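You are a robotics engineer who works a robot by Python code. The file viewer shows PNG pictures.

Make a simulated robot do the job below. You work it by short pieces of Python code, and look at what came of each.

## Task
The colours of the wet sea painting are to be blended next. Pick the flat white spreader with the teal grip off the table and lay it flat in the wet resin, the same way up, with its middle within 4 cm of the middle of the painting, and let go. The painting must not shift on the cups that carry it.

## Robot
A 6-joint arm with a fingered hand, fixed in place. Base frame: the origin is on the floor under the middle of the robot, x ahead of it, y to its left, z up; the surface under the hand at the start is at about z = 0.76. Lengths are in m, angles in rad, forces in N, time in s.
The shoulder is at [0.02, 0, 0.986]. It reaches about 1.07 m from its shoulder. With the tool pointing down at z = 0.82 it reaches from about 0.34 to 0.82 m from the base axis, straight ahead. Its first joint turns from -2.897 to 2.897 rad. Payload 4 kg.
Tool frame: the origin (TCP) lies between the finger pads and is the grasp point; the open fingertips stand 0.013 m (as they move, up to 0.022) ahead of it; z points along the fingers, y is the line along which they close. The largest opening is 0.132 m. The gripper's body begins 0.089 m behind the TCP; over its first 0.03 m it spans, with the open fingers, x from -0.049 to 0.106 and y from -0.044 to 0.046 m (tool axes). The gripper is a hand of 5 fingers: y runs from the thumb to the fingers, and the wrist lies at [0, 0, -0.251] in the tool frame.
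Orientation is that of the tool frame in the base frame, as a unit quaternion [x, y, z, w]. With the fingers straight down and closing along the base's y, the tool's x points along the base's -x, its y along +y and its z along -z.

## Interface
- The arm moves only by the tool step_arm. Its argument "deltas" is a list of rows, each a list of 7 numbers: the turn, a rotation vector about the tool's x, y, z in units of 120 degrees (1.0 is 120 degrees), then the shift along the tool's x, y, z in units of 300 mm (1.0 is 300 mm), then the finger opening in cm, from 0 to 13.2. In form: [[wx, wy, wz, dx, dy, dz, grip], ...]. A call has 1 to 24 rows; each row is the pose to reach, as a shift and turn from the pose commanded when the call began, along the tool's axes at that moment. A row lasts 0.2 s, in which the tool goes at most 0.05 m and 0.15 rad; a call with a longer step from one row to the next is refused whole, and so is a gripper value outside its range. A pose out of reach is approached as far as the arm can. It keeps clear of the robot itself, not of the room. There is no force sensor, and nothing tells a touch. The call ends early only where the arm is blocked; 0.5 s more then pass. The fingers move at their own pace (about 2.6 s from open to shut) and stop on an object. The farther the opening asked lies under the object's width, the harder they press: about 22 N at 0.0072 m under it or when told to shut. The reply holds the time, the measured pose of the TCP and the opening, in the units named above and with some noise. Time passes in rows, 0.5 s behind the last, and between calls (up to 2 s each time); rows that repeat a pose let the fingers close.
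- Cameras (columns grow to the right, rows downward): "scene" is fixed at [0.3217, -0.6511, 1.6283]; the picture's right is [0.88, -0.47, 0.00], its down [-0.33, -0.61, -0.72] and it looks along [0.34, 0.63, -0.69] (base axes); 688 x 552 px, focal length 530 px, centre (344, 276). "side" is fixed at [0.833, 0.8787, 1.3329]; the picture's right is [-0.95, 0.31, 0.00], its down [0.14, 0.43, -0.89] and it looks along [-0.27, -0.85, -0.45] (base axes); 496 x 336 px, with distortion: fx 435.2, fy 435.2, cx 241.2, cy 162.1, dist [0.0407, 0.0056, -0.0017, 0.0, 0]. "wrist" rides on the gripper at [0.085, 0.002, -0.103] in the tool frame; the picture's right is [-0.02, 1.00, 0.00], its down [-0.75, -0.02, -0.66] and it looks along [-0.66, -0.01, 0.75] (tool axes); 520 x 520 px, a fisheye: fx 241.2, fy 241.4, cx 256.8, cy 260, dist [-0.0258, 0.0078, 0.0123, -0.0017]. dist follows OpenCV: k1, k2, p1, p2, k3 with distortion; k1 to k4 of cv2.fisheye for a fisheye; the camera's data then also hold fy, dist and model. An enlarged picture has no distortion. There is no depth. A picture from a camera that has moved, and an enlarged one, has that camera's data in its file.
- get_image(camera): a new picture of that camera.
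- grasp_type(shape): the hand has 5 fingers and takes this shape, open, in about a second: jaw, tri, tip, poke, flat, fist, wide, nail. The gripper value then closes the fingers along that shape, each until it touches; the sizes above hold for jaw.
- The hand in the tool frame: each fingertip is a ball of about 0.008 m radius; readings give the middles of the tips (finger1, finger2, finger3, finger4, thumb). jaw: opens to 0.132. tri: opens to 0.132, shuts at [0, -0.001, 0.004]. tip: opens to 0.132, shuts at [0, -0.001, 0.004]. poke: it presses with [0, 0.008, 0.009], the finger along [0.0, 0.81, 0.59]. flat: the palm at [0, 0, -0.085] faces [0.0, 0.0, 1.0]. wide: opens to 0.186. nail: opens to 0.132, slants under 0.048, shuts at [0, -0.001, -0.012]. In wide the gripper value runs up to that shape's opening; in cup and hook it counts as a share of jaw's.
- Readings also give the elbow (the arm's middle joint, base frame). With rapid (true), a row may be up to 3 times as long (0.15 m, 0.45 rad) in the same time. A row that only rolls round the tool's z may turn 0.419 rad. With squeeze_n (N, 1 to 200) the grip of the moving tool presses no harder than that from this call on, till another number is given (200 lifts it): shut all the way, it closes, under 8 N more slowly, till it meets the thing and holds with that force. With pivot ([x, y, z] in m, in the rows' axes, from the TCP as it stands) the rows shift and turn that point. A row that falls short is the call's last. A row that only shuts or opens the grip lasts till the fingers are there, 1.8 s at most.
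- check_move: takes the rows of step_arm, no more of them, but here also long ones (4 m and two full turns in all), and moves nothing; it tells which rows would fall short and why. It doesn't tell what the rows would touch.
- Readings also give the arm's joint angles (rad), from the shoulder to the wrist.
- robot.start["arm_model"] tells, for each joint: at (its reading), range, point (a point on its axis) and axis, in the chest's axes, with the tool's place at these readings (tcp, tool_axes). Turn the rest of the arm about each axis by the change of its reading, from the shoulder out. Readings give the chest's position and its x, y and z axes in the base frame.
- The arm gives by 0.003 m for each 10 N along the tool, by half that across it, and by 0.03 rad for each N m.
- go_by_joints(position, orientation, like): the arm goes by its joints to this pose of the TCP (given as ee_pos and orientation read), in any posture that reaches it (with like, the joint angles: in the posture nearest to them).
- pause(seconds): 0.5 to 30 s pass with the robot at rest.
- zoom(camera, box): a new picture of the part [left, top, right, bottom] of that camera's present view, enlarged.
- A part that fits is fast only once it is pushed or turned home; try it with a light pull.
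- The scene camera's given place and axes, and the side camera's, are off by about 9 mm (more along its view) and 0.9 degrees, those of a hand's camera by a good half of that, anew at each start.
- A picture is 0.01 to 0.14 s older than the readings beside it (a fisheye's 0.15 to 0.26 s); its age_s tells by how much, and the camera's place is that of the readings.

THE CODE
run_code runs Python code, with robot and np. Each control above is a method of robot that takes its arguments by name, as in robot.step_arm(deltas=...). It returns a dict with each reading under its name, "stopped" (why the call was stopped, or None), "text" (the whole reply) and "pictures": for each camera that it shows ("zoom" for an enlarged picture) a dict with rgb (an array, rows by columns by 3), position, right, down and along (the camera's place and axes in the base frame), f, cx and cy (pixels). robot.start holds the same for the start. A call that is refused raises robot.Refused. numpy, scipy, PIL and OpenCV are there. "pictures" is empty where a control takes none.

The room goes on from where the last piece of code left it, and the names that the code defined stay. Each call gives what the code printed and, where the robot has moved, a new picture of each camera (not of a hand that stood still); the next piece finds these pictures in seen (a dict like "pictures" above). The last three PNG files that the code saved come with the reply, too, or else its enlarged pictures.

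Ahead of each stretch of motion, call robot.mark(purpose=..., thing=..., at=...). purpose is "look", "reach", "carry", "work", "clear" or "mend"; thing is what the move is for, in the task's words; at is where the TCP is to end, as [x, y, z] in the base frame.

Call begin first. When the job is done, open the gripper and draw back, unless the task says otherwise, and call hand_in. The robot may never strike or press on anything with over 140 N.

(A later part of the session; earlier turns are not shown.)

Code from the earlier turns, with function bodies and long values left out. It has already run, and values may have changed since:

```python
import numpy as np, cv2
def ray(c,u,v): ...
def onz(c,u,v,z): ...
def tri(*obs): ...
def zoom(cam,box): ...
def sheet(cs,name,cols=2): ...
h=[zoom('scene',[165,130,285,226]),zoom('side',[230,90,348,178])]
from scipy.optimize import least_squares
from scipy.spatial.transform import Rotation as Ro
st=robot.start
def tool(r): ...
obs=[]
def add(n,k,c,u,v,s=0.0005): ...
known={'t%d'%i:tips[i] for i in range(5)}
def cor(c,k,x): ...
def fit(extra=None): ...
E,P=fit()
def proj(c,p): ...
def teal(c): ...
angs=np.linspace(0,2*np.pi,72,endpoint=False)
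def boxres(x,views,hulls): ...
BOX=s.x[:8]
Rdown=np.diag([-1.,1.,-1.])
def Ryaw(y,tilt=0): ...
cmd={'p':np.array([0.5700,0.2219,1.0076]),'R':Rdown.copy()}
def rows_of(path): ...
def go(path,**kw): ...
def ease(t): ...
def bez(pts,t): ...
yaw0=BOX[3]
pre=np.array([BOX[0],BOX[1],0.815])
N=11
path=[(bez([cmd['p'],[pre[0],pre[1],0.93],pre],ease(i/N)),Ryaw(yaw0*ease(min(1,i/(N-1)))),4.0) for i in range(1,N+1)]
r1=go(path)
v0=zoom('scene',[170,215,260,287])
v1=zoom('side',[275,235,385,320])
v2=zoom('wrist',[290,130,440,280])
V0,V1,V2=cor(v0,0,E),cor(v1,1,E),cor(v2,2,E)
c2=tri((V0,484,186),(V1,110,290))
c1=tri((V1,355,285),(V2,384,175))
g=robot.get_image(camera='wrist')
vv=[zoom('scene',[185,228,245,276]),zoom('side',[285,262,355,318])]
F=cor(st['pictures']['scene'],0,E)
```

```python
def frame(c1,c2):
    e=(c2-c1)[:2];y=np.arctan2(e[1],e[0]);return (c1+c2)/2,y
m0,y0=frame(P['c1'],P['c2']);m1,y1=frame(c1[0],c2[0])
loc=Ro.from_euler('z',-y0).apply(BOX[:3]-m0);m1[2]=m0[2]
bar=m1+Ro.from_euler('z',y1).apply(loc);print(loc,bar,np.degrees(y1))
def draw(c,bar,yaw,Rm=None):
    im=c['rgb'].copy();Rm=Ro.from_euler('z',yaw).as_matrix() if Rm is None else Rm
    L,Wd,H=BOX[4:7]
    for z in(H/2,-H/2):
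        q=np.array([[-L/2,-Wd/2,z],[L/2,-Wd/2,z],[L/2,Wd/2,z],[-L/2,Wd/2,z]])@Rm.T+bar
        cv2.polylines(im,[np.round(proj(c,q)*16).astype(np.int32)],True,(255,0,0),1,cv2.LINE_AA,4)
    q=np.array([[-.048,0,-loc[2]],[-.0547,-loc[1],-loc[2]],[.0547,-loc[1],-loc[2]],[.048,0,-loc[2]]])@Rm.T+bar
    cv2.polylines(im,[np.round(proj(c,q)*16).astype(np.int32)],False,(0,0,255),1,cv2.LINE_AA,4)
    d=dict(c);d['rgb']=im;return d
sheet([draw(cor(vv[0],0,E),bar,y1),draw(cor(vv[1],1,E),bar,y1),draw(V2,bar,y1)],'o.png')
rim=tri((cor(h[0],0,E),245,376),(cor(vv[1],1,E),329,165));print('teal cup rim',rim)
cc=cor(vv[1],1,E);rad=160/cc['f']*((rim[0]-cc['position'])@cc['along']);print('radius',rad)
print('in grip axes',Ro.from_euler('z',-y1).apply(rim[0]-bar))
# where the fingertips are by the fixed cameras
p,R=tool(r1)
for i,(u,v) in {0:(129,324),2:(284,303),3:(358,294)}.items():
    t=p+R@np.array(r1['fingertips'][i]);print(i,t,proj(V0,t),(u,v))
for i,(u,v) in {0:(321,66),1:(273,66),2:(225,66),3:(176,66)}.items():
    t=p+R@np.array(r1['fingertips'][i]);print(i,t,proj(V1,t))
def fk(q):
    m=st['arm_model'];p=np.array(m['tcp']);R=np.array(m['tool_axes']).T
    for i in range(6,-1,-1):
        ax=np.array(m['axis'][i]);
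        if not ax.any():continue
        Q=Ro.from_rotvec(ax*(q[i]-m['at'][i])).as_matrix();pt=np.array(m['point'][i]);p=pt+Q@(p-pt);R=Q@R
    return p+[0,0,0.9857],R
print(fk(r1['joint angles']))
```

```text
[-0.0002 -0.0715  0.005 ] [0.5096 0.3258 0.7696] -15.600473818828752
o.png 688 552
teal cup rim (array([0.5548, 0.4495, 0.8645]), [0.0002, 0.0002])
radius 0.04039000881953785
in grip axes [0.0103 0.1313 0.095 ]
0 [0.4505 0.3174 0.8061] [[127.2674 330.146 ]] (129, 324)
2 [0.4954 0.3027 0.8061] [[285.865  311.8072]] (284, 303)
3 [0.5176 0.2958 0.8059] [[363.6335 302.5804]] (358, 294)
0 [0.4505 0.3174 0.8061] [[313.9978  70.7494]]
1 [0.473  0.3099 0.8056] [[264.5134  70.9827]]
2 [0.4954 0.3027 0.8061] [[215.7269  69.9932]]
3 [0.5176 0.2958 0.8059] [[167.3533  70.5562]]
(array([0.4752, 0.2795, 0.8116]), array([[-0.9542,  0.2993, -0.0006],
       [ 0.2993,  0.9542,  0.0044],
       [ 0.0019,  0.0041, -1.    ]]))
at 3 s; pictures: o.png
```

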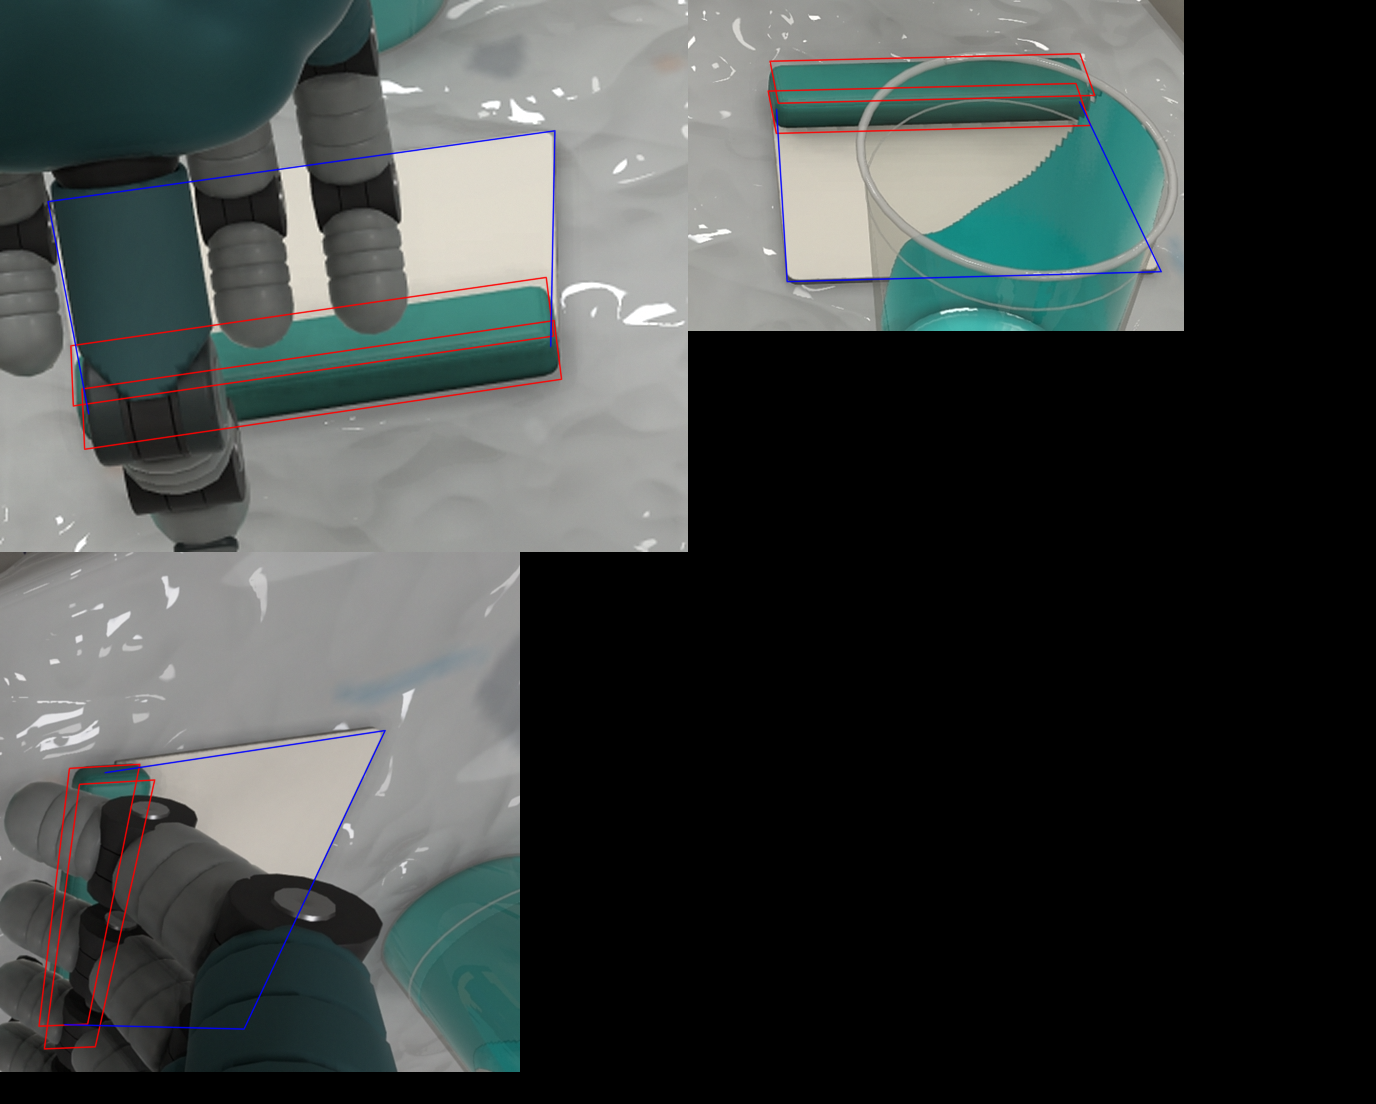

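```python
yaw1=y1
robot.mark(purpose='reach',thing='flat white spreader with the teal grip',at=[float(bar[0]),float(bar[1]),0.779])
tgt=np.array([bar[0],bar[1],0.798]);N=6
path=[(bez([cmd['p'],[tgt[0],tgt[1],0.813],tgt],ease(i/N)),Ryaw(yaw0+(yaw1-yaw0)*ease(i/N)),4.0) for i in range(1,N+1)]
r2=go(path)
v0=zoom('scene',[180,222,250,278]);v1=zoom('side',[275,245,375,320]);v2=zoom('wrist',[170,130,360,320])
```

```text
time: 4.3
ee_pos: [0.5101, 0.3254, 0.7972]
orientation: [0.135, 0.991, 0.0, -0.002]
width: 0.0407
shape: jaw
fingertips: [[0.035, 0.028, 0.0051], [0.0113, 0.0276, 0.0054], [-0.0122, 0.0274, 0.0048], [-0.0355, 0.0275, 0.0049], [-0.0006, -0.0297, 0.0026]]
joint angles: [-0.585, 0.726, 0.0, 1.73, -0.003, 0.689, -0.71]
elbow: [0.2961, 0.1851, 1.2982]
joints allow a turn about the tool's z of: [3.665, -2.269]
chest position: [-0.0004, -0.0002, 0.9857]
chest axes: [[1.0, 0.0, 0.0], [0.0, 1.0, 0.0], [0.0, 0.0, 1.0]]
at 4 s; pictures: scene, wrist, side, 037_zoom.png, 038_zoom.png, 039_zoom.png
```

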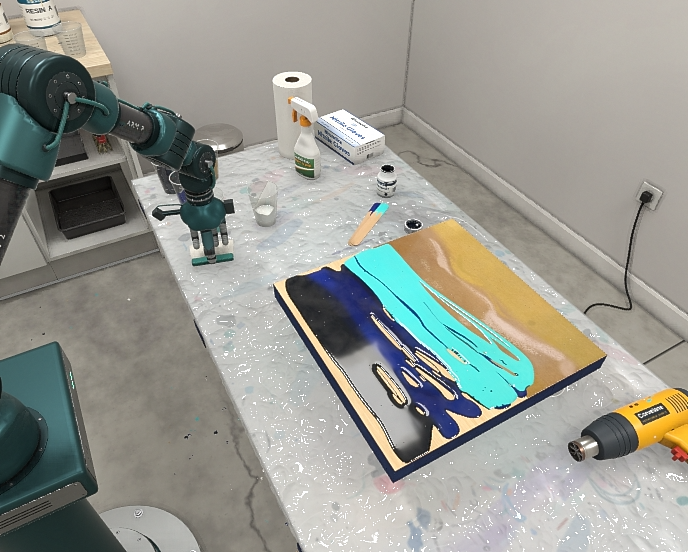

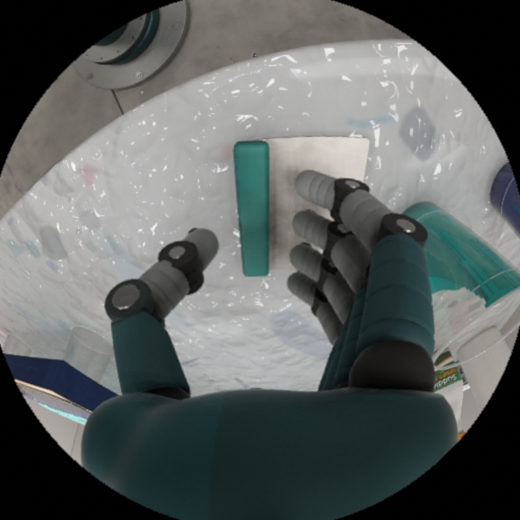

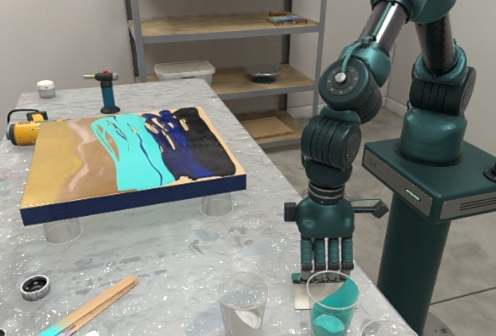

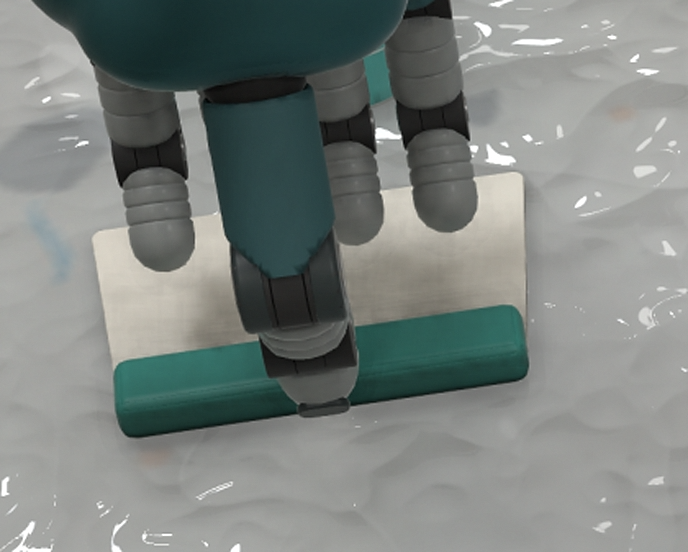

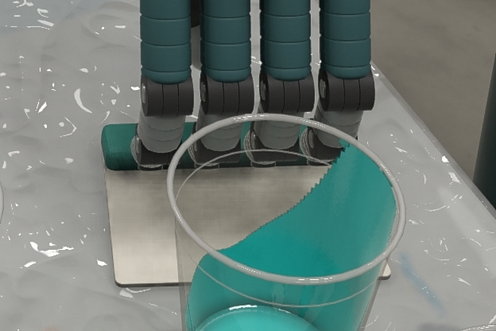

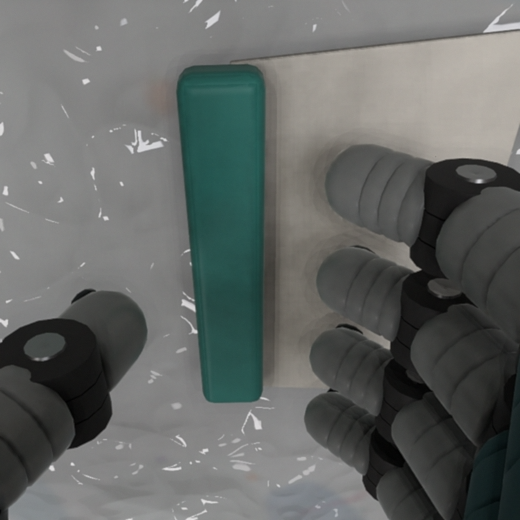

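```python
p,R=tool(r2)
ft=[p+R@np.array(t) for t in r2['fingertips']]
V0,V1,V2=cor(v0,0,E),cor(v1,1,E),cor(v2,2,E)
so={0:(162,238),2:(351,213),3:(445,200)};wo={0:(364,183),1:(349,279),2:(338,355),3:(330,416),4:(111,328)}
for i in so: print(i,tri((V0,*so[i]),(V2,*wo[i])),ft[i],proj(V0,ft[i]),proj(V2,ft[i]))
print('thumb',proj(V2,ft[4]),ft[4])
for i in range(5): known['u%d'%i]=ft[i]
for i in so: add('u%d'%i,0,v0,*so[i],0.0007)
for i in wo: add('u%d'%i,2,v2,*wo[i],0.0007)
add('d2',0,v0,525,170);add('d2',1,v1,114,285)
add('d1',0,v0,91,232);add('d1',1,v1,393,278)
E2,P2=fit(lambda P:[(P['d1'][2]-P['c1'][2])/.0005,(P['d2'][2]-P['c1'][2])/.0005])
def tealhull(c,pt):
    l,s,ce=teal(c);u,v=proj(c,pt)[0];k=l[int(v),int(u)]
    pts=np.argwhere(l==k)[:,::-1].astype(float);return pts
vs=[cor(v0,0,E2),cor(v2,2,E2)]
Rb=Ro.from_euler('z',yaw1).as_matrix()
hs=[np.vstack([tealhull(vs[0],bar+Rb@[-.04,0,.004]),tealhull(vs[0],bar+Rb@[.04,0,.004])]),tealhull(vs[1],bar)]
s=least_squares(lambda x:boxres(x,vs,hs),list(bar)+[yaw1]+list(BOX[4:])+[0]*4,x_scale=0.001,loss='soft_l1');print(s.x,s.cost,'top',s.x[2]+s.x[6]/2)
B2=s.x[:8]
```

```text
0 (array([0.4856, 0.3619, 0.7944]), [0.0001, 0.0001]) [0.4838 0.3617 0.7922] [[156.5297 247.5895]] [[360.418  171.2841]]
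2 (array([0.5291, 0.3497, 0.7932]), [0.0007, 0.0007]) [0.5292 0.3485 0.7923] [[351.9536 221.1315]] [[334.5577 356.2728]]
3 (array([0.5512, 0.3439, 0.7926]), [0.0009, 0.0009]) [0.5516 0.3424 0.7921] [[447.6021 207.9374]] [[326.9047 419.6938]]
thumb [[ 98.5768 329.3781]] [0.5027 0.2966 0.7946]
cost 22.839603977361097
[[ 0.0053  0.0002 -0.017  -0.0018  0.0144  0.0014]
 [ 0.0003 -0.0003 -0.0073 -0.0028 -0.0076  0.0009]
 [ 0.0009  0.0039  0.0026  0.002   0.      0.002 ]]
P0 [0.5717 0.0776 0.8712] [0.0007 0.0007 0.0008]
P0b [0.5713 0.0779 0.831 ] [0.0007 0.0007 0.0008]
P1 [1.0302 0.078  0.8712] [0.0019 0.0016 0.0008]
P1b [1.0305 0.0782 0.8312] [0.0019 0.0016 0.001 ]
P2 [ 1.0316 -0.38    0.8715] [0.0023 0.0027 0.001 ]
P3 [ 0.573  -0.3803  0.8715] [0.0018 0.0022 0.0011]
bot [1.0365 0.3705 0.841 ] [0.0021 0.0017 0.0011]
c1 [0.4439 0.3644 0.7618] [0.0005 0.0009 0.0009]
c2 [0.5496 0.3314 0.7619] [0.0005 0.0008 0.0009]
cap [1.0104 0.1955 0.779 ] [0.0018 0.0015 0.001 ]
d1 [0.4752 0.41   0.7616] [0.0006 0.0011 0.0009]
d2 [0.5818 0.3803 0.7618] [0.0006 0.001  0.0009]
notch [0.9533 0.2889 0.7637] [0.0017 0.0014 0.001 ]
[ 0.5111  0.3245  0.7647 -0.2687  0.0999  0.0195  0.0128  0.0039  0.0027
  0.0014  0.0003 -0.    ] 10.102524303202296 top 0.7710679199160959
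at 4 s; pictures: none, as the robot has not moved
```

```python
wa=zoom('wrist',[280,160,345,225]);wb=zoom('wrist',[275,235,340,300]);wc=zoom('wrist',[170,210,235,275])
out=[]
for c in (wa,wb,wc):
    im=c['rgb'].copy()
    for t in ft:
        d=t-c['position'];d/=np.linalg.norm(d);e1=np.cross(d,[0,0,1]);e1/=np.linalg.norm(e1);e2=np.cross(d,e1)
        q=t+0.008*(np.outer(np.cos(angs),e1)+np.outer(np.sin(angs),e2))
        for u,v in proj(c,q):
            if 0<=u<520 and 0<=v<520: cv2.circle(im,(int(u),int(v)),1,(255,0,0),-1)
    out.append({'rgb':im});print(c['f'],c['cx'],c['cy'],c['position'])
sheet(out,'tips.png')
print(R.T@(wa['position']-p))
```

```text
1627.5 -154.4 758.7 [0.4301 0.3498 0.8997]
1801.6 -136.7 200.3 [0.4301 0.3498 0.8997]
1774.9 681.3 397.8 [0.4301 0.3498 0.8997]
tips.png 520 520
[ 0.084   0.0021 -0.1022]
at 4 s; pictures: tips.png
```

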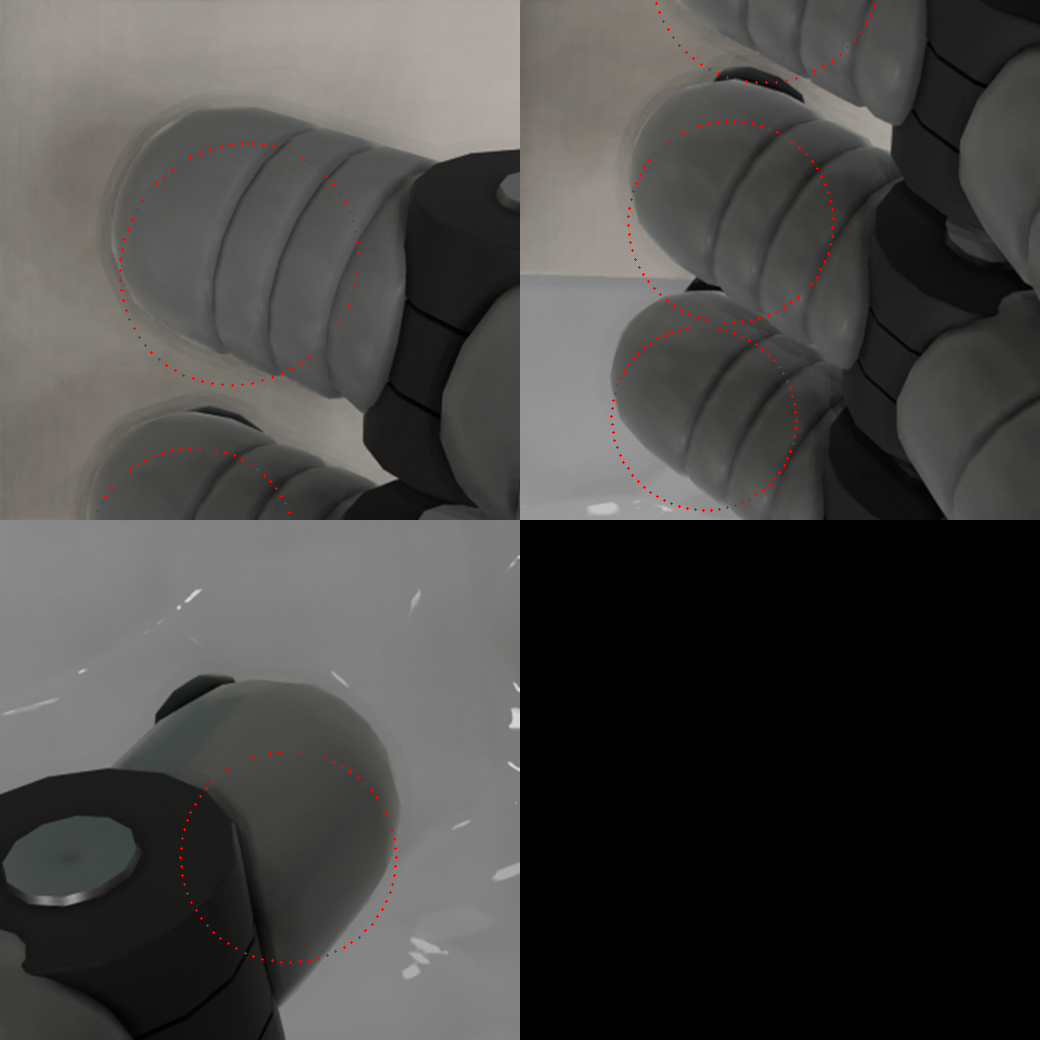

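```python
obs[:]=[o for o in obs if not(o[0].startswith('u') and o[1]==2)]
add('u0',2,wa,234,228,.0007);add('u1',2,wb,213,182,.0007);add('u2',2,wb,183,383,.0007);add('u4',2,wc,278,282,.001)
E2,P2=fit(lambda P:[(P['d1'][2]-P['c1'][2])/.0005,(P['d2'][2]-P['c1'][2])/.0005])
vs=[cor(v0,0,E2),cor(v2,2,E2)]
s=least_squares(lambda x:boxres(x,vs,hs),list(bar)+[yaw1]+list(BOX[4:])+[0]*4,x_scale=0.001,loss='soft_l1');print(s.x,s.cost,'top',s.x[2]+s.x[6]/2)
B2=s.x[:8]
for i in so: print(i,proj(vs[0],ft[i]),so[i])
print('grip in tool',R.T@(B2[:3]-p))
```

```text
cost 306.9724810069906
[[ 0.0008 -0.0081  0.0102 -0.0074  0.0127  0.0023]
 [ 0.0044 -0.0008  0.0132 -0.006  -0.0096 -0.0019]
 [ 0.0036 -0.0063  0.0102 -0.0083 -0.004  -0.0038]]
P0 [0.5702 0.0833 0.8703] [0.0007 0.0007 0.0008]
P0b [0.5698 0.0835 0.8314] [0.0007 0.0007 0.0009]
P1 [1.0183 0.083  0.8703] [0.0019 0.0016 0.0008]
P1b [1.0185 0.0833 0.8315] [0.0019 0.0016 0.001 ]
P2 [ 1.0214 -0.3639  0.87  ] [0.0023 0.0028 0.001 ]
P3 [ 0.5734 -0.3637  0.8701] [0.0018 0.0022 0.0011]
bot [1.0248 0.3694 0.8387] [0.0022 0.0017 0.0011]
c1 [0.4453 0.3599 0.7645] [0.0005 0.0009 0.0009]
c2 [0.5478 0.3282 0.7645] [0.0005 0.0008 0.0009]
cap [0.9986 0.1973 0.7799] [0.0018 0.0015 0.001 ]
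d1 [0.4753 0.4056 0.7645] [0.0006 0.0011 0.0009]
d2 [0.5794 0.3767 0.7645] [0.0006 0.001  0.0009]
notch [0.9425 0.2881 0.7647] [0.0017 0.0014 0.001 ]
[ 0.509   0.3272  0.7558 -0.2685  0.0984  0.0192  0.0128  0.0038  0.0015
  0.0077  0.0004  0.    ] 22.548987537378657 top 0.7621628331356722
0 [[156.7001 239.7087]] (162, 238)
2 [[354.1351 212.6058]] (351, 213)
3 [[450.7651 199.0845]] (445, 200)
grip in tool [0.0014 0.0015 0.0414]
at 4 s; pictures: none, as the robot has not moved
```

```python
def report(Ex,Px,thr=0.0012):
    Q=dict(known);Q.update(Px)
    for n,k,c,u,v,s_ in obs:
        cc=cor(c,k,Ex);o,d=ray(cc,u,v);q=Q[n]-o;e=q-d*(q@d)
        if np.linalg.norm(e)>thr: print(n,k,(u,v),proj(cc,Q[n])[0].round(),round(np.linalg.norm(e)*1000,1))
report(E2,P2)
for c,i in((wa,0),(wb,1),(wb,2),(wc,4)): print(proj(c,ft[i]),proj(cor(c,2,E),ft[i]),c.get('model'),c.get('fy'))
```

```text
P0 1 (268, 157) [272. 160.] 1.7
P0 2 (248, 284) [245. 293.] 2.1
P0b 2 (316, 229) [314. 235.] 1.7
c1 0 (149, 216) [152. 220.] 1.4
c1 2 (377, 188) [384. 183.] 2.3
t0 0 (264, 294) [263. 288.] 2.0
t1 0 (324, 278) [324. 271.] 2.6
t2 0 (383, 262) [387. 252.] 4.0
t4 0 (503, 486) [508. 480.] 2.6
t3 1 (170, 289) [167. 288.] 1.6
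t2 1 (219, 282) [216. 281.] 1.3
t1 1 (268, 275) [268. 271.] 1.7
t0 1 (316, 268) [317. 264.] 1.7
u0 0 (162, 238) [157. 240.] 1.3
u3 0 (445, 200) [451. 199.] 1.4
u0 2 (234, 228) [229. 304.] 4.6
u1 2 (213, 182) [232.  33.] 9.9
u2 2 (183, 383) [195. 295.] 6.5
u4 2 (278, 282) [215. 405.] 9.7
[[237.2322 266.9377]] [[218.1848 188.777 ]] None None
[[245.441  -29.3317]] [[225.5644 -92.6664]] None None
[[209.7039 222.0129]] [[191.1711 174.3758]] None None
[[289.9929 337.32  ]] [[244.0246 285.6101]] None None
at 4 s; pictures: none, as the robot has not moved
```

```python
obs[:]=[o for o in obs if not(o[0].startswith('u') and o[1]==2)]
add('u0',2,wa,234,228,.0007);add('u2',2,wb,213,182,.0007);add('u3',2,wb,183,383,.0007);add('u4',2,wc,278,282,.001)
E2,P2=fit(lambda P:[(P['d1'][2]-P['c1'][2])/.0005,(P['d2'][2]-P['c1'][2])/.0005])
report(E2,P2)
vs=[cor(v0,0,E2),cor(v2,2,E2)]
s=least_squares(lambda x:boxres(x,vs,hs),list(bar)+[yaw1]+list(BOX[4:])+[0]*4,x_scale=0.001,loss='soft_l1');print(s.x,s.cost,'top',s.x[2]+s.x[6]/2)
B2=s.x[:8]
print('grip in tool',R.T@(B2[:3]-p))
print('centre',(P2['P0']+P2['P1']+P2['P2']+P2['P3'])/4)
```

```text
cost 20.580910869925937
[[ 0.0049 -0.0005 -0.0143 -0.0023  0.0142  0.0017]
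 [ 0.0006 -0.0003 -0.005  -0.0029 -0.0078  0.0007]
 [ 0.0006  0.0033  0.0034  0.0015  0.0003  0.0021]]
P0 [0.5716 0.0781 0.8712] [0.0007 0.0007 0.0008]
P0b [0.5712 0.0783 0.8312] [0.0007 0.0007 0.0008]
P1 [1.0289 0.0783 0.8712] [0.0019 0.0016 0.0008]
P1b [1.0292 0.0785 0.8312] [0.0019 0.0016 0.001 ]
P2 [ 1.0305 -0.3785  0.8715] [0.0023 0.0028 0.001 ]
P3 [ 0.573  -0.3787  0.8715] [0.0018 0.0022 0.0011]
bot [1.0352 0.3701 0.841 ] [0.0022 0.0017 0.0011]
c1 [0.4441 0.3639 0.7621] [0.0005 0.0009 0.0009]
c2 [0.5495 0.3309 0.7623] [0.0005 0.0008 0.0009]
cap [1.0092 0.1955 0.7792] [0.0018 0.0015 0.001 ]
d1 [0.4753 0.4094 0.762 ] [0.0006 0.0011 0.0009]
d2 [0.5816 0.3798 0.7622] [0.0006 0.001  0.0009]
notch [0.9522 0.2886 0.7639] [0.0017 0.0014 0.001 ]
t2 0 (383, 262) [385. 259.] 1.4
t4 0 (503, 486) [503. 481.] 1.6
u0 2 (234, 228) [238. 205.] 1.5
[ 0.511   0.3244  0.764  -0.2688  0.0997  0.0195  0.0128  0.0039  0.0027
  0.0021  0.0003 -0.    ] 11.627776037688774 top 0.7703800915494003
grip in tool [-0.0013 -0.0008  0.0332]
centre [ 0.801  -0.1502  0.8713]
at 4 s; pictures: none, as the robot has not moved
```

```python
gp=np.array([0.5100,0.3258,0.7762]);ps=cmd['p'].copy();N=4
robot.mark(purpose='reach',thing='flat white spreader with the teal grip',at=[float(v) for v in gp])
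path=[(ps+(gp-ps)*ease(i/N),Ryaw(yaw1),3.2) for i in range(1,N+1)]+[(gp,Ryaw(yaw1),0.0)]
r3=go(path,squeeze_n=12)
v0=zoom('scene',[180,222,250,278]);v1=zoom('side',[275,245,375,320]);v2=zoom('wrist',[170,130,360,320])
```

```text
time: 6.3
ee_pos: [0.5095, 0.3254, 0.7762]
orientation: [0.135, 0.991, 0.001, -0.002]
width: 0.0225
shape: jaw
fingertips: [[0.0344, 0.0186, 0.0051], [0.0123, 0.0178, 0.0055], [-0.0124, 0.018, 0.005], [-0.0345, 0.0173, 0.005], [0.0001, -0.0161, 0.0014]]
joint angles: [-0.585, 0.756, 0.0, 1.742, -0.005, 0.648, -0.71]
elbow: [0.3018, 0.1872, 1.2873]
joints allow a turn about the tool's z of: [3.665, -2.269]
chest position: [-0.0004, -0.0002, 0.9857]
chest axes: [[1.0, 0.0, 0.0], [0.0, 1.0, 0.0], [0.0, 0.0, 1.0]]
at 6 s; pictures: scene, wrist, side, 045_zoom.png, 046_zoom.png, 047_zoom.png
```

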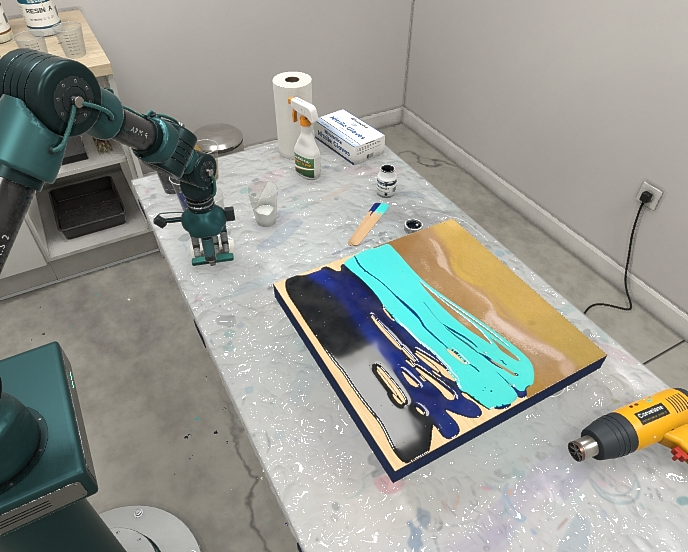

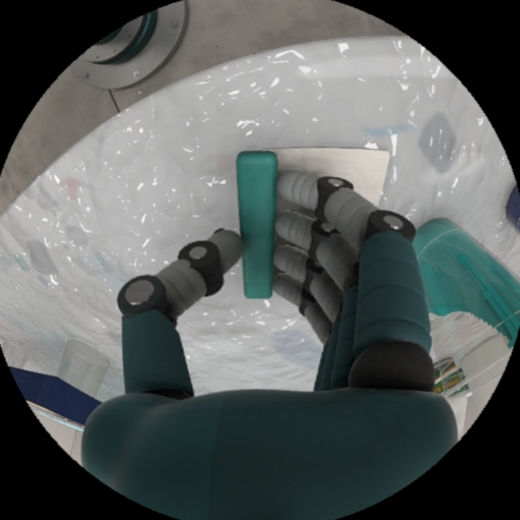

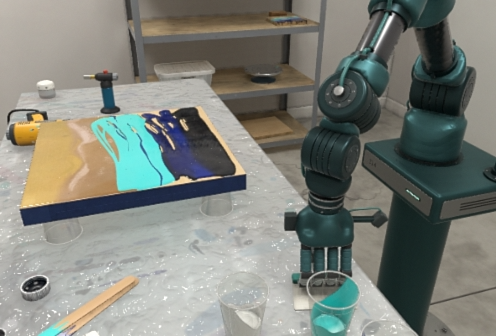

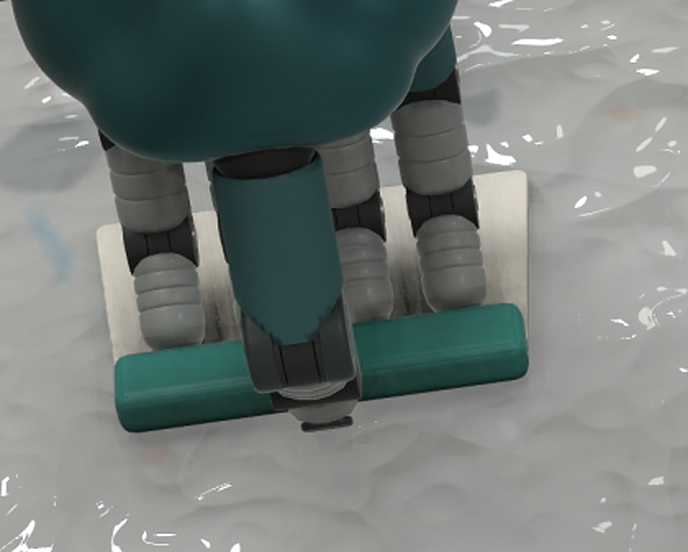

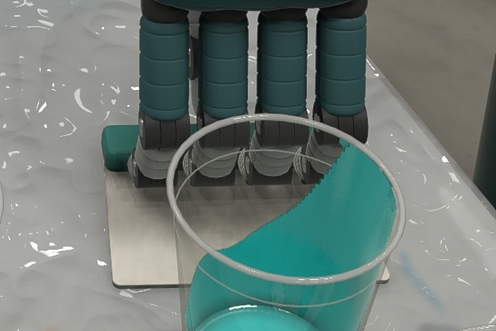

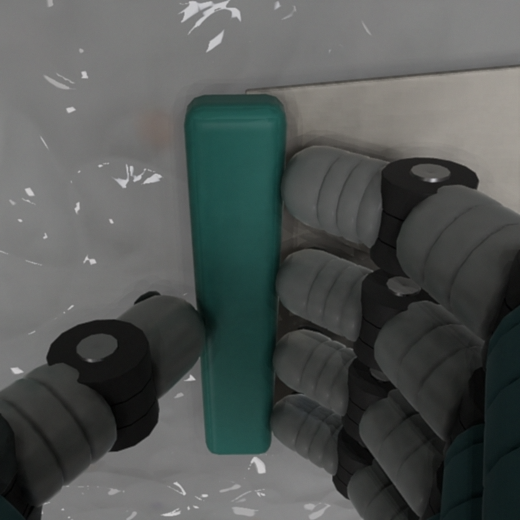

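```python
wrist_before=v2
yawT=0.0
mid=np.array([0.801,-0.150]);place=np.array([mid[0]-0.031-0.008,mid[1],0.8713+0.0162])
robot.mark(purpose='carry',thing='flat white spreader with the teal grip',at=[float(v) for v in place])
ps=cmd['p'].copy()
path=[(ps+[0,0,dz],Ryaw(yaw1),0.0) for dz in (0.004,0.012,0.022,0.032,0.038)]
r4=go(path)
v0=zoom('scene',[175,212,245,268]);v1=zoom('side',[275,230,375,305]);v2=zoom('wrist',[170,130,360,320])
```

```text
time: 7.7
ee_pos: [0.5101, 0.3256, 0.8138]
orientation: [0.135, 0.991, 0.001, -0.002]
width: 0.0212
shape: jaw
fingertips: [[0.0344, 0.0186, 0.0051], [0.0123, 0.0178, 0.0055], [-0.0131, 0.0164, 0.005], [-0.0356, 0.0178, 0.0037], [0.0001, -0.0161, 0.0014]]
joint angles: [-0.583, 0.698, 0.0, 1.726, -0.005, 0.719, -0.712]
elbow: [0.2886, 0.1803, 1.3086]
joints allow a turn about the tool's z of: [3.665, -2.269]
chest position: [-0.0004, -0.0002, 0.9857]
chest axes: [[1.0, 0.0, 0.0], [0.0, 1.0, 0.0], [0.0, 0.0, 1.0]]
at 8 s; pictures: scene, wrist, side, 050_zoom.png, 051_zoom.png, 052_zoom.png
```

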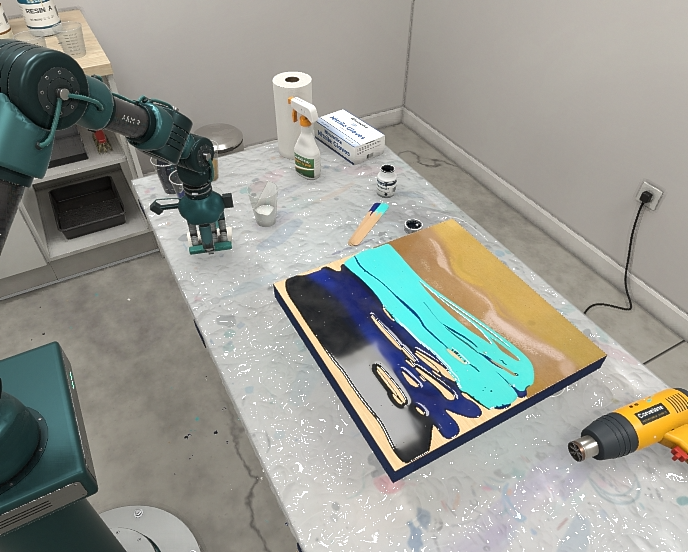

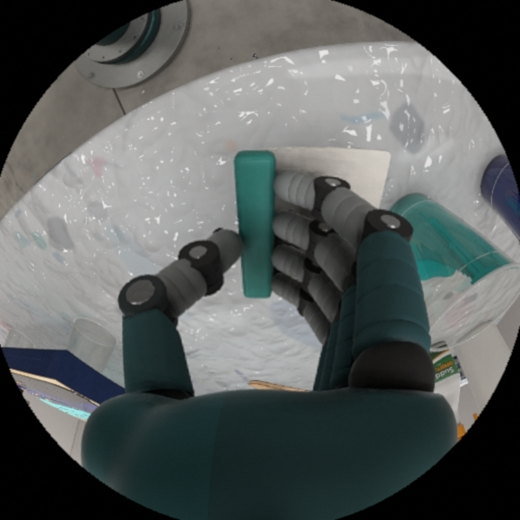

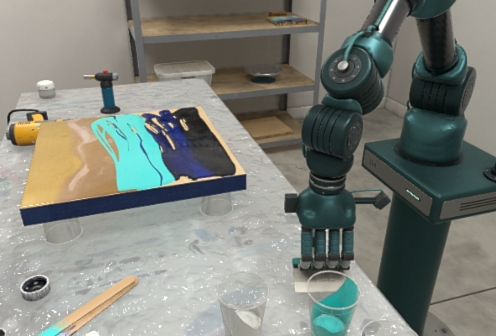

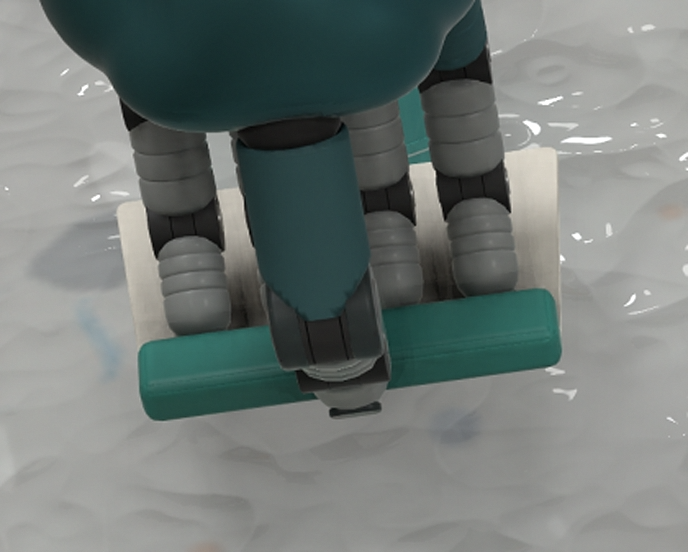

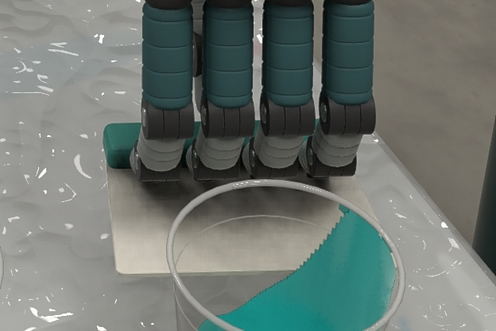

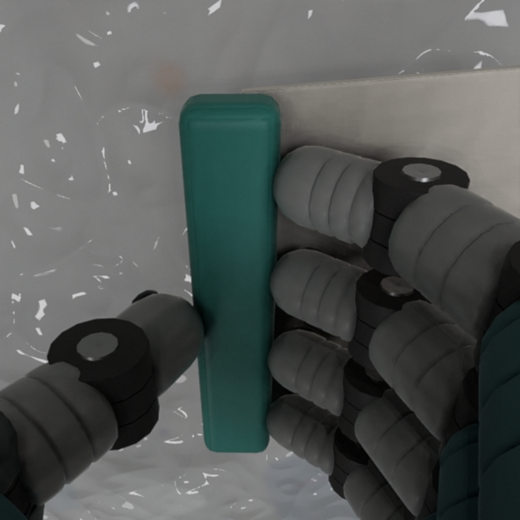

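```python
p,R=tool(r4)
V0,V1,V2=cor(v0,0,E2),cor(v1,1,E2),cor(v2,2,E2)
q=tri((V0,557,146),(V1,116,273));print(q, 'rise',q[0][2]-P2['d2'][2],'hand rise',0.038)
Wf=cor(seen['wrist'],2,E2)
q1=tri((V0,116,203),(Wf,391,151));print(q1)
q0=tri((cor(r3 and wrist_before,2,E2),246,90),(cor(wrist_before,2,E2),246,90)) if False else None
vs=[V0,V2];bc=p+[0,0,-0.008]
hs=[np.vstack([tealhull(vs[0],bc+Rb@[-.04,0,.002]),tealhull(vs[0],bc+Rb@[.04,0,.002])]),tealhull(vs[1],bc)]
s=least_squares(lambda x:boxres(x,vs,hs),list(bc)+[yaw1]+list(BOX[4:])+[0]*4,x_scale=0.001,loss='soft_l1');print(s.x,s.cost,'top',s.x[2]+s.x[6]/2, 'TCP',p)
ps=cmd['p'].copy()
hov=place+[0,0,0.028]
ctrl=[ps,ps+[-0.005,-0.03,0.13],np.array([0.58,0.14,0.97]),np.array([hov[0],hov[1]+0.03,0.98]),hov]
tt=np.linspace(0,1,400);pts=np.array([bez(ctrl,t) for t in tt]);sl=np.r_[0,np.cumsum(np.linalg.norm(np.diff(pts,axis=0),axis=1))]
N=22;path=[]
for i in range(1,N+1):
    f=ease(i/N);pp=np.array([np.interp(f*sl[-1],sl,pts[:,k]) for k in range(3)])
    fy=ease(np.clip((f-0.12)/0.85,0,1))
    path.append((pp,Ryaw(yaw1+(-np.pi/2-yaw1)*fy),0.0))
for i,(pp,Rr,g) in enumerate(path):
    pr=path[i-1] if i else (ps,cmd['R'])
    cs=[pp+Rr@[sx*.055,.0715,.016] for sx in(-1,1)]
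    print(pp,round(np.linalg.norm(pp-pr[0]),3),round(Ro.from_matrix(pr[1].T@Rr).magnitude(),3),cs[0],cs[1])
print(robot.check_move(deltas=rows_of(path+[(place,path[-1][1],0.0)]))['text'])
```

```text
(array([0.5827, 0.3794, 0.8027]), [0.0001, 0.0001]) rise 0.04049852759619499 hand rise 0.038
(array([0.4768, 0.4095, 0.8028]), [0.0007, 0.0007])
[ 0.5103  0.3256  0.8031 -0.2794  0.0997  0.0196  0.013   0.0039  0.0002
  0.0006  0.0003  0.0001] 5.210764154784341 top 0.8096343323592918 TCP [0.5101 0.3256 0.8138]
[0.5099 0.3249 0.8177] 0.004 0.0 [0.5821 0.379  0.8017] [0.4761 0.4086 0.8017]
[0.5098 0.322  0.8278] 0.01 0.0 [0.582  0.3761 0.8118] [0.4761 0.4057 0.8118]
[0.5106 0.3159 0.8433] 0.017 0.0 [0.5828 0.37   0.8273] [0.4768 0.3995 0.8273]
[0.5133 0.305  0.8623] 0.022 0.0 [0.5855 0.3591 0.8463] [0.4795 0.3886 0.8463]
[0.5192 0.2881 0.8824] 0.027 0.001 [0.5914 0.3422 0.8664] [0.4855 0.3718 0.8664]
[0.5288 0.2654 0.9012] 0.031 0.019 [0.6021 0.318  0.8852] [0.4968 0.3497 0.8852]
[0.542  0.2379 0.9171] 0.034 0.049 [0.6177 0.2868 0.9011] [0.5141 0.3237 0.9011]
[0.5579 0.2069 0.9301] 0.037 0.081 [0.6374 0.2495 0.9141] [0.5371 0.2946 0.9141]
[0.576  0.1735 0.9403] 0.039 0.111 [0.6597 0.2071 0.9243] [0.565  0.2631 0.9243]
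[0.5956 0.1388 0.9479] 0.041 0.135 [0.683  0.1608 0.9319] [0.5967 0.229  0.9319]
[0.6161 0.1034 0.9534] 0.041 0.15 [0.7059 0.1121 0.9374] [0.6308 0.1924 0.9374]
[0.6371 0.068  0.957 ] 0.041 0.155 [0.7272 0.0627 0.941 ] [0.6654 0.1537 0.941 ]
[0.658  0.0332 0.9587] 0.041 0.15 [0.7463 0.0145 0.9427] [0.6988 0.1137 0.9427]
[ 0.6784 -0.0004  0.9588] 0.039 0.136 [ 0.7633 -0.0309  0.9428] [0.7296 0.0739 0.9428]
[ 0.6977 -0.0321  0.9572] 0.037 0.113 [ 0.7786 -0.072   0.9412] [0.757  0.0358 0.9412]
[ 0.7154 -0.0615  0.9541] 0.034 0.087 [ 0.7926 -0.1083  0.9381] [0.7804 0.001  0.9381]
[ 0.7311 -0.0879  0.9494] 0.031 0.059 [ 0.8053 -0.1392  0.9334] [ 0.7997 -0.0293  0.9334]
[ 0.7441 -0.1106  0.9431] 0.027 0.034 [ 0.8166 -0.1644  0.9271] [ 0.8147 -0.0544  0.9271]
[ 0.7539 -0.1288  0.9353] 0.022 0.015 [ 0.8255 -0.1837  0.9193] [ 0.8253 -0.0737  0.9193]
[ 0.7598 -0.1416  0.9265] 0.017 0.002 [ 0.8313 -0.1966  0.9105] [ 0.8313 -0.0866  0.9105]
[ 0.7618 -0.1483  0.9187] 0.01 0.0 [ 0.8333 -0.2033  0.9027] [ 0.8333 -0.0933  0.9027]
[ 0.762  -0.15    0.9155] 0.004 0.0 [ 0.8335 -0.205   0.8995] [ 0.8335 -0.095   0.8995]
every row is in reach
fingertips at the last pose, as now bent (base frame): [[0.78, -0.115, 0.882], [0.78, -0.138, 0.882], [0.779, -0.162, 0.882], [0.779, -0.185, 0.883], [0.746, -0.15, 0.886]]
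at 8 s; pictures: scene, wrist, side
```

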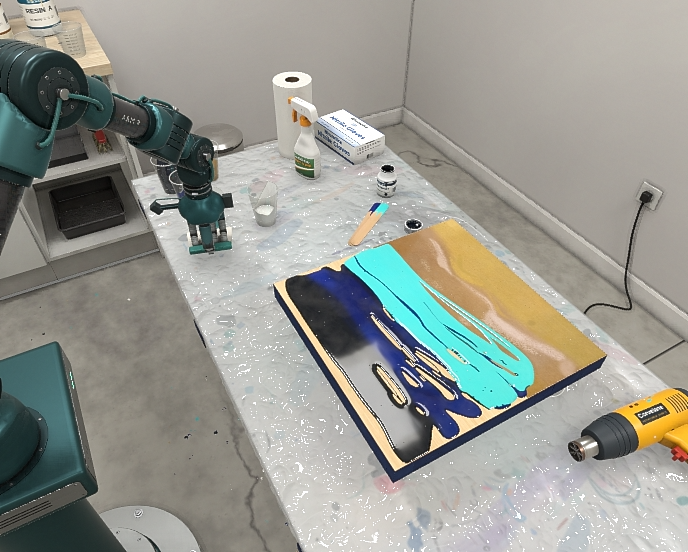

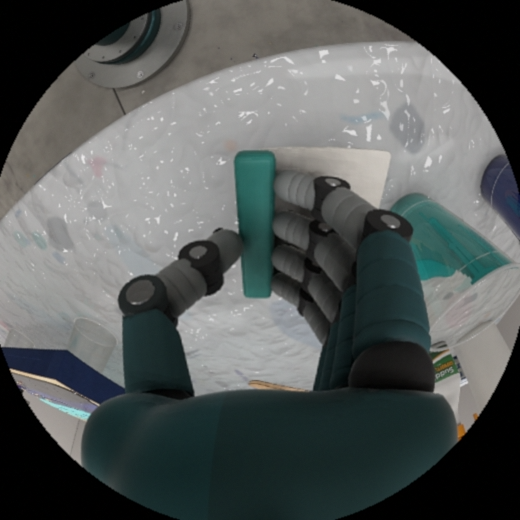

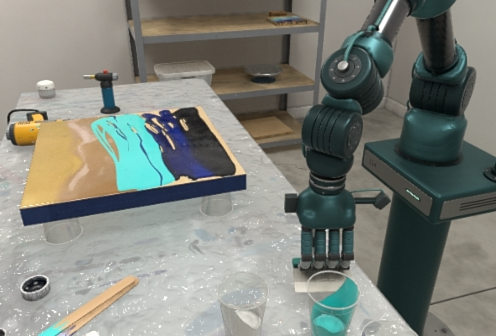

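```python
N=24;path=[];tilt=0.035
hov=place+[0,0,0.022];ctrl[-1]=hov
pts=np.array([bez(ctrl,t) for t in tt]);sl=np.r_[0,np.cumsum(np.linalg.norm(np.diff(pts,axis=0),axis=1))]
for i in range(1,N+1):
    f=ease(i/N);pp=np.array([np.interp(f*sl[-1],sl,pts[:,k]) for k in range(3)])
    fy=ease(np.clip((i/N-0.18)/0.76,0,1))
    path.append((pp,Ryaw(yaw1+(-np.pi/2-yaw1)*fy,tilt*fy),0.0))
robot.mark(purpose='carry',thing='flat white spreader with the teal grip',at=[float(v) for v in place])
r5=go(path)
p,R=tool(r5)
u,v=proj(cor(seen['scene'],0,E2),p+[0.03,0,-0.01])[0];v0=zoom('scene',[int(u-55),int(v-44),int(u+55),int(v+44)])
u,v=proj(cor(seen['side'],1,E2),p+[0.03,0,-0.01])[0];v1=zoom('side',[int(u-42),int(v-28),int(u+42),int(v+28)])
v2=zoom('wrist',[170,130,360,320])
```

```text
time: 13.0
ee_pos: [0.7644, -0.1507, 0.9096]
orientation: [0.706, 0.708, -0.011, -0.013]
width: 0.0201
shape: jaw
fingertips: [[0.0344, 0.0186, 0.0051], [0.0123, 0.0178, 0.0055], [-0.0126, 0.0185, 0.0044], [-0.0352, 0.0168, 0.0043], [0.0003, -0.0141, 0.0003]]
joint angles: [0.197, 1.021, 0.0, 0.74, 0.023, 1.414, -0.222]
elbow: [0.4222, -0.0807, 1.1877]
joints allow a turn about the tool's z of: [3.316, -2.793]
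chest position: [-0.0004, -0.0002, 0.9857]
chest axes: [[1.0, 0.0, 0.0], [0.0, 1.0, 0.0], [0.0, 0.0, 1.0]]
at 13 s; pictures: scene, wrist, side, 057_zoom.png, 058_zoom.png, 059_zoom.png
```

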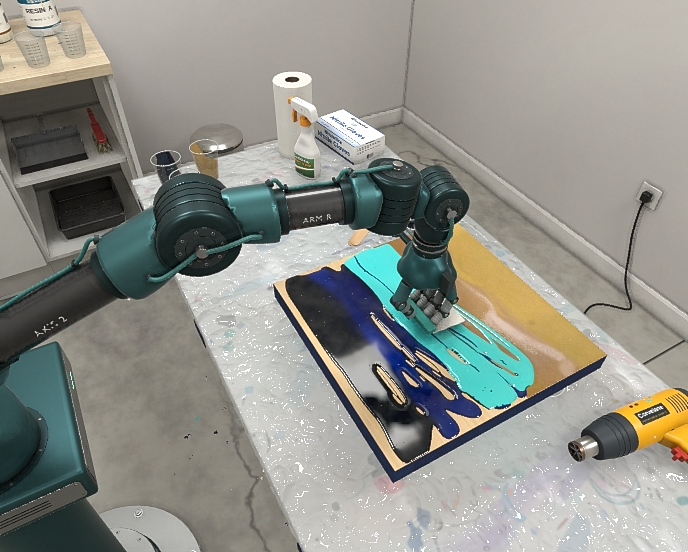

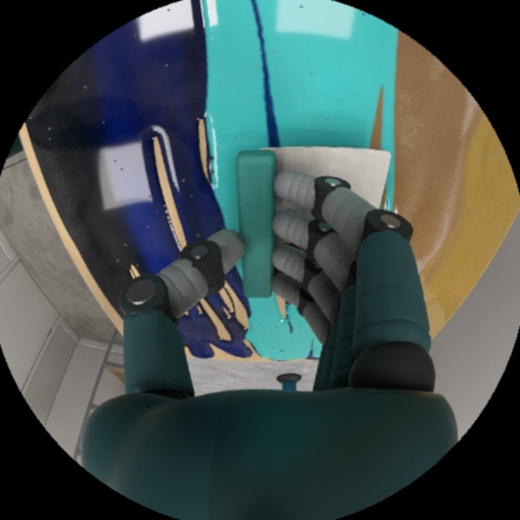

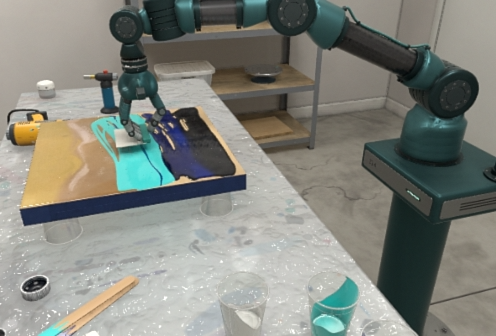

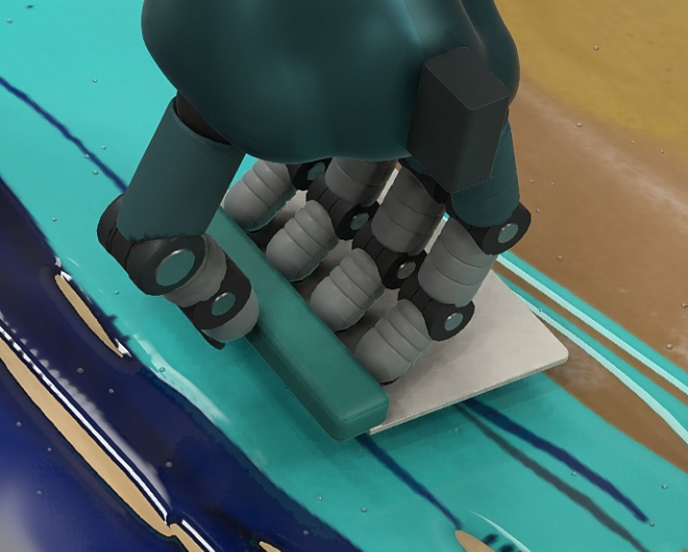

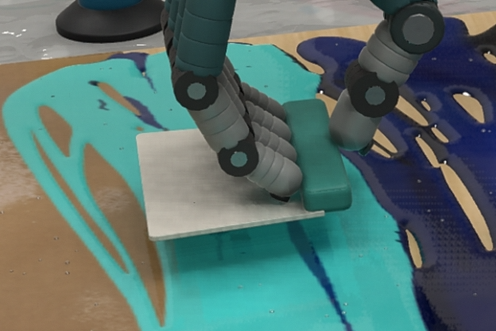

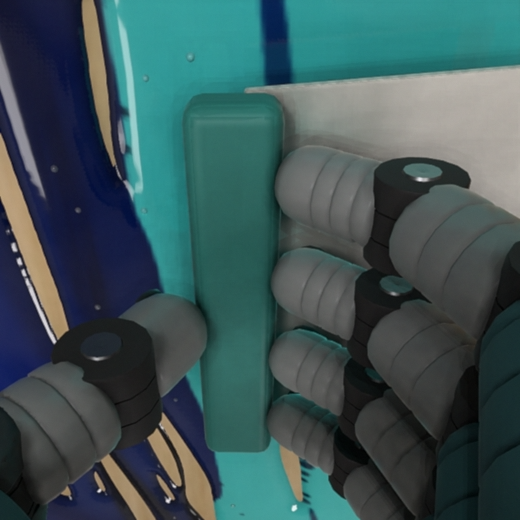

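```python
V0,V1,V2=cor(v0,0,E2),cor(v1,1,E2),cor(v2,2,E2);Wf=cor(seen['wrist'],2,E2)
print('free edge -y',tri((V0,571,353),(V1,135,133)))
print('free edge +y',tri((V1,149,238),(Wf,391,151)))
print('plate root +y',tri((V1,325,212),(V2,246,88)))
# grip top corners
print('grip -y end', tri((V0,362,410),(V1,303,101)))
print('grip +y end', tri((V1,327,190),(V2,235,112)))
# features of the resin surface
print('sand gap tip',tri((V1,160,325),(Wf,382,86)))
print('TCP',p)
bc=p+R@[0,0.001,0.0105]
print('expected grip centre',bc)
Rsp=Ro.from_euler('z',-np.pi/2).as_matrix()
sheet([draw(V0,bc+[0,0,.001],0,Rsp),draw(V1,bc+[0,0,.001],0,Rsp),draw(V2,bc+[0,0,.001],0,Rsp)],'o.png')
```

```text
free edge -y (array([ 0.8375, -0.2052,  0.8977]), [0.0, 0.0])
free edge +y (array([ 0.8368, -0.0958,  0.8955]), [0.0011, 0.0011])
plate root +y (array([ 0.7673, -0.1   ,  0.8959]), [0.0002, 0.0002])
grip -y end (array([ 0.7649, -0.1989,  0.906 ]), [0.0, 0.0])
grip +y end (array([ 0.7653, -0.1018,  0.9047]), [0.0002, 0.0002])
sand gap tip (array([ 0.837 , -0.0606,  0.8735]), [0.0014, 0.0014])
TCP [ 0.7644 -0.1507  0.9096]
expected grip centre [ 0.765  -0.1507  0.8991]
o.png 688 552
at 13 s; pictures: o.png
```

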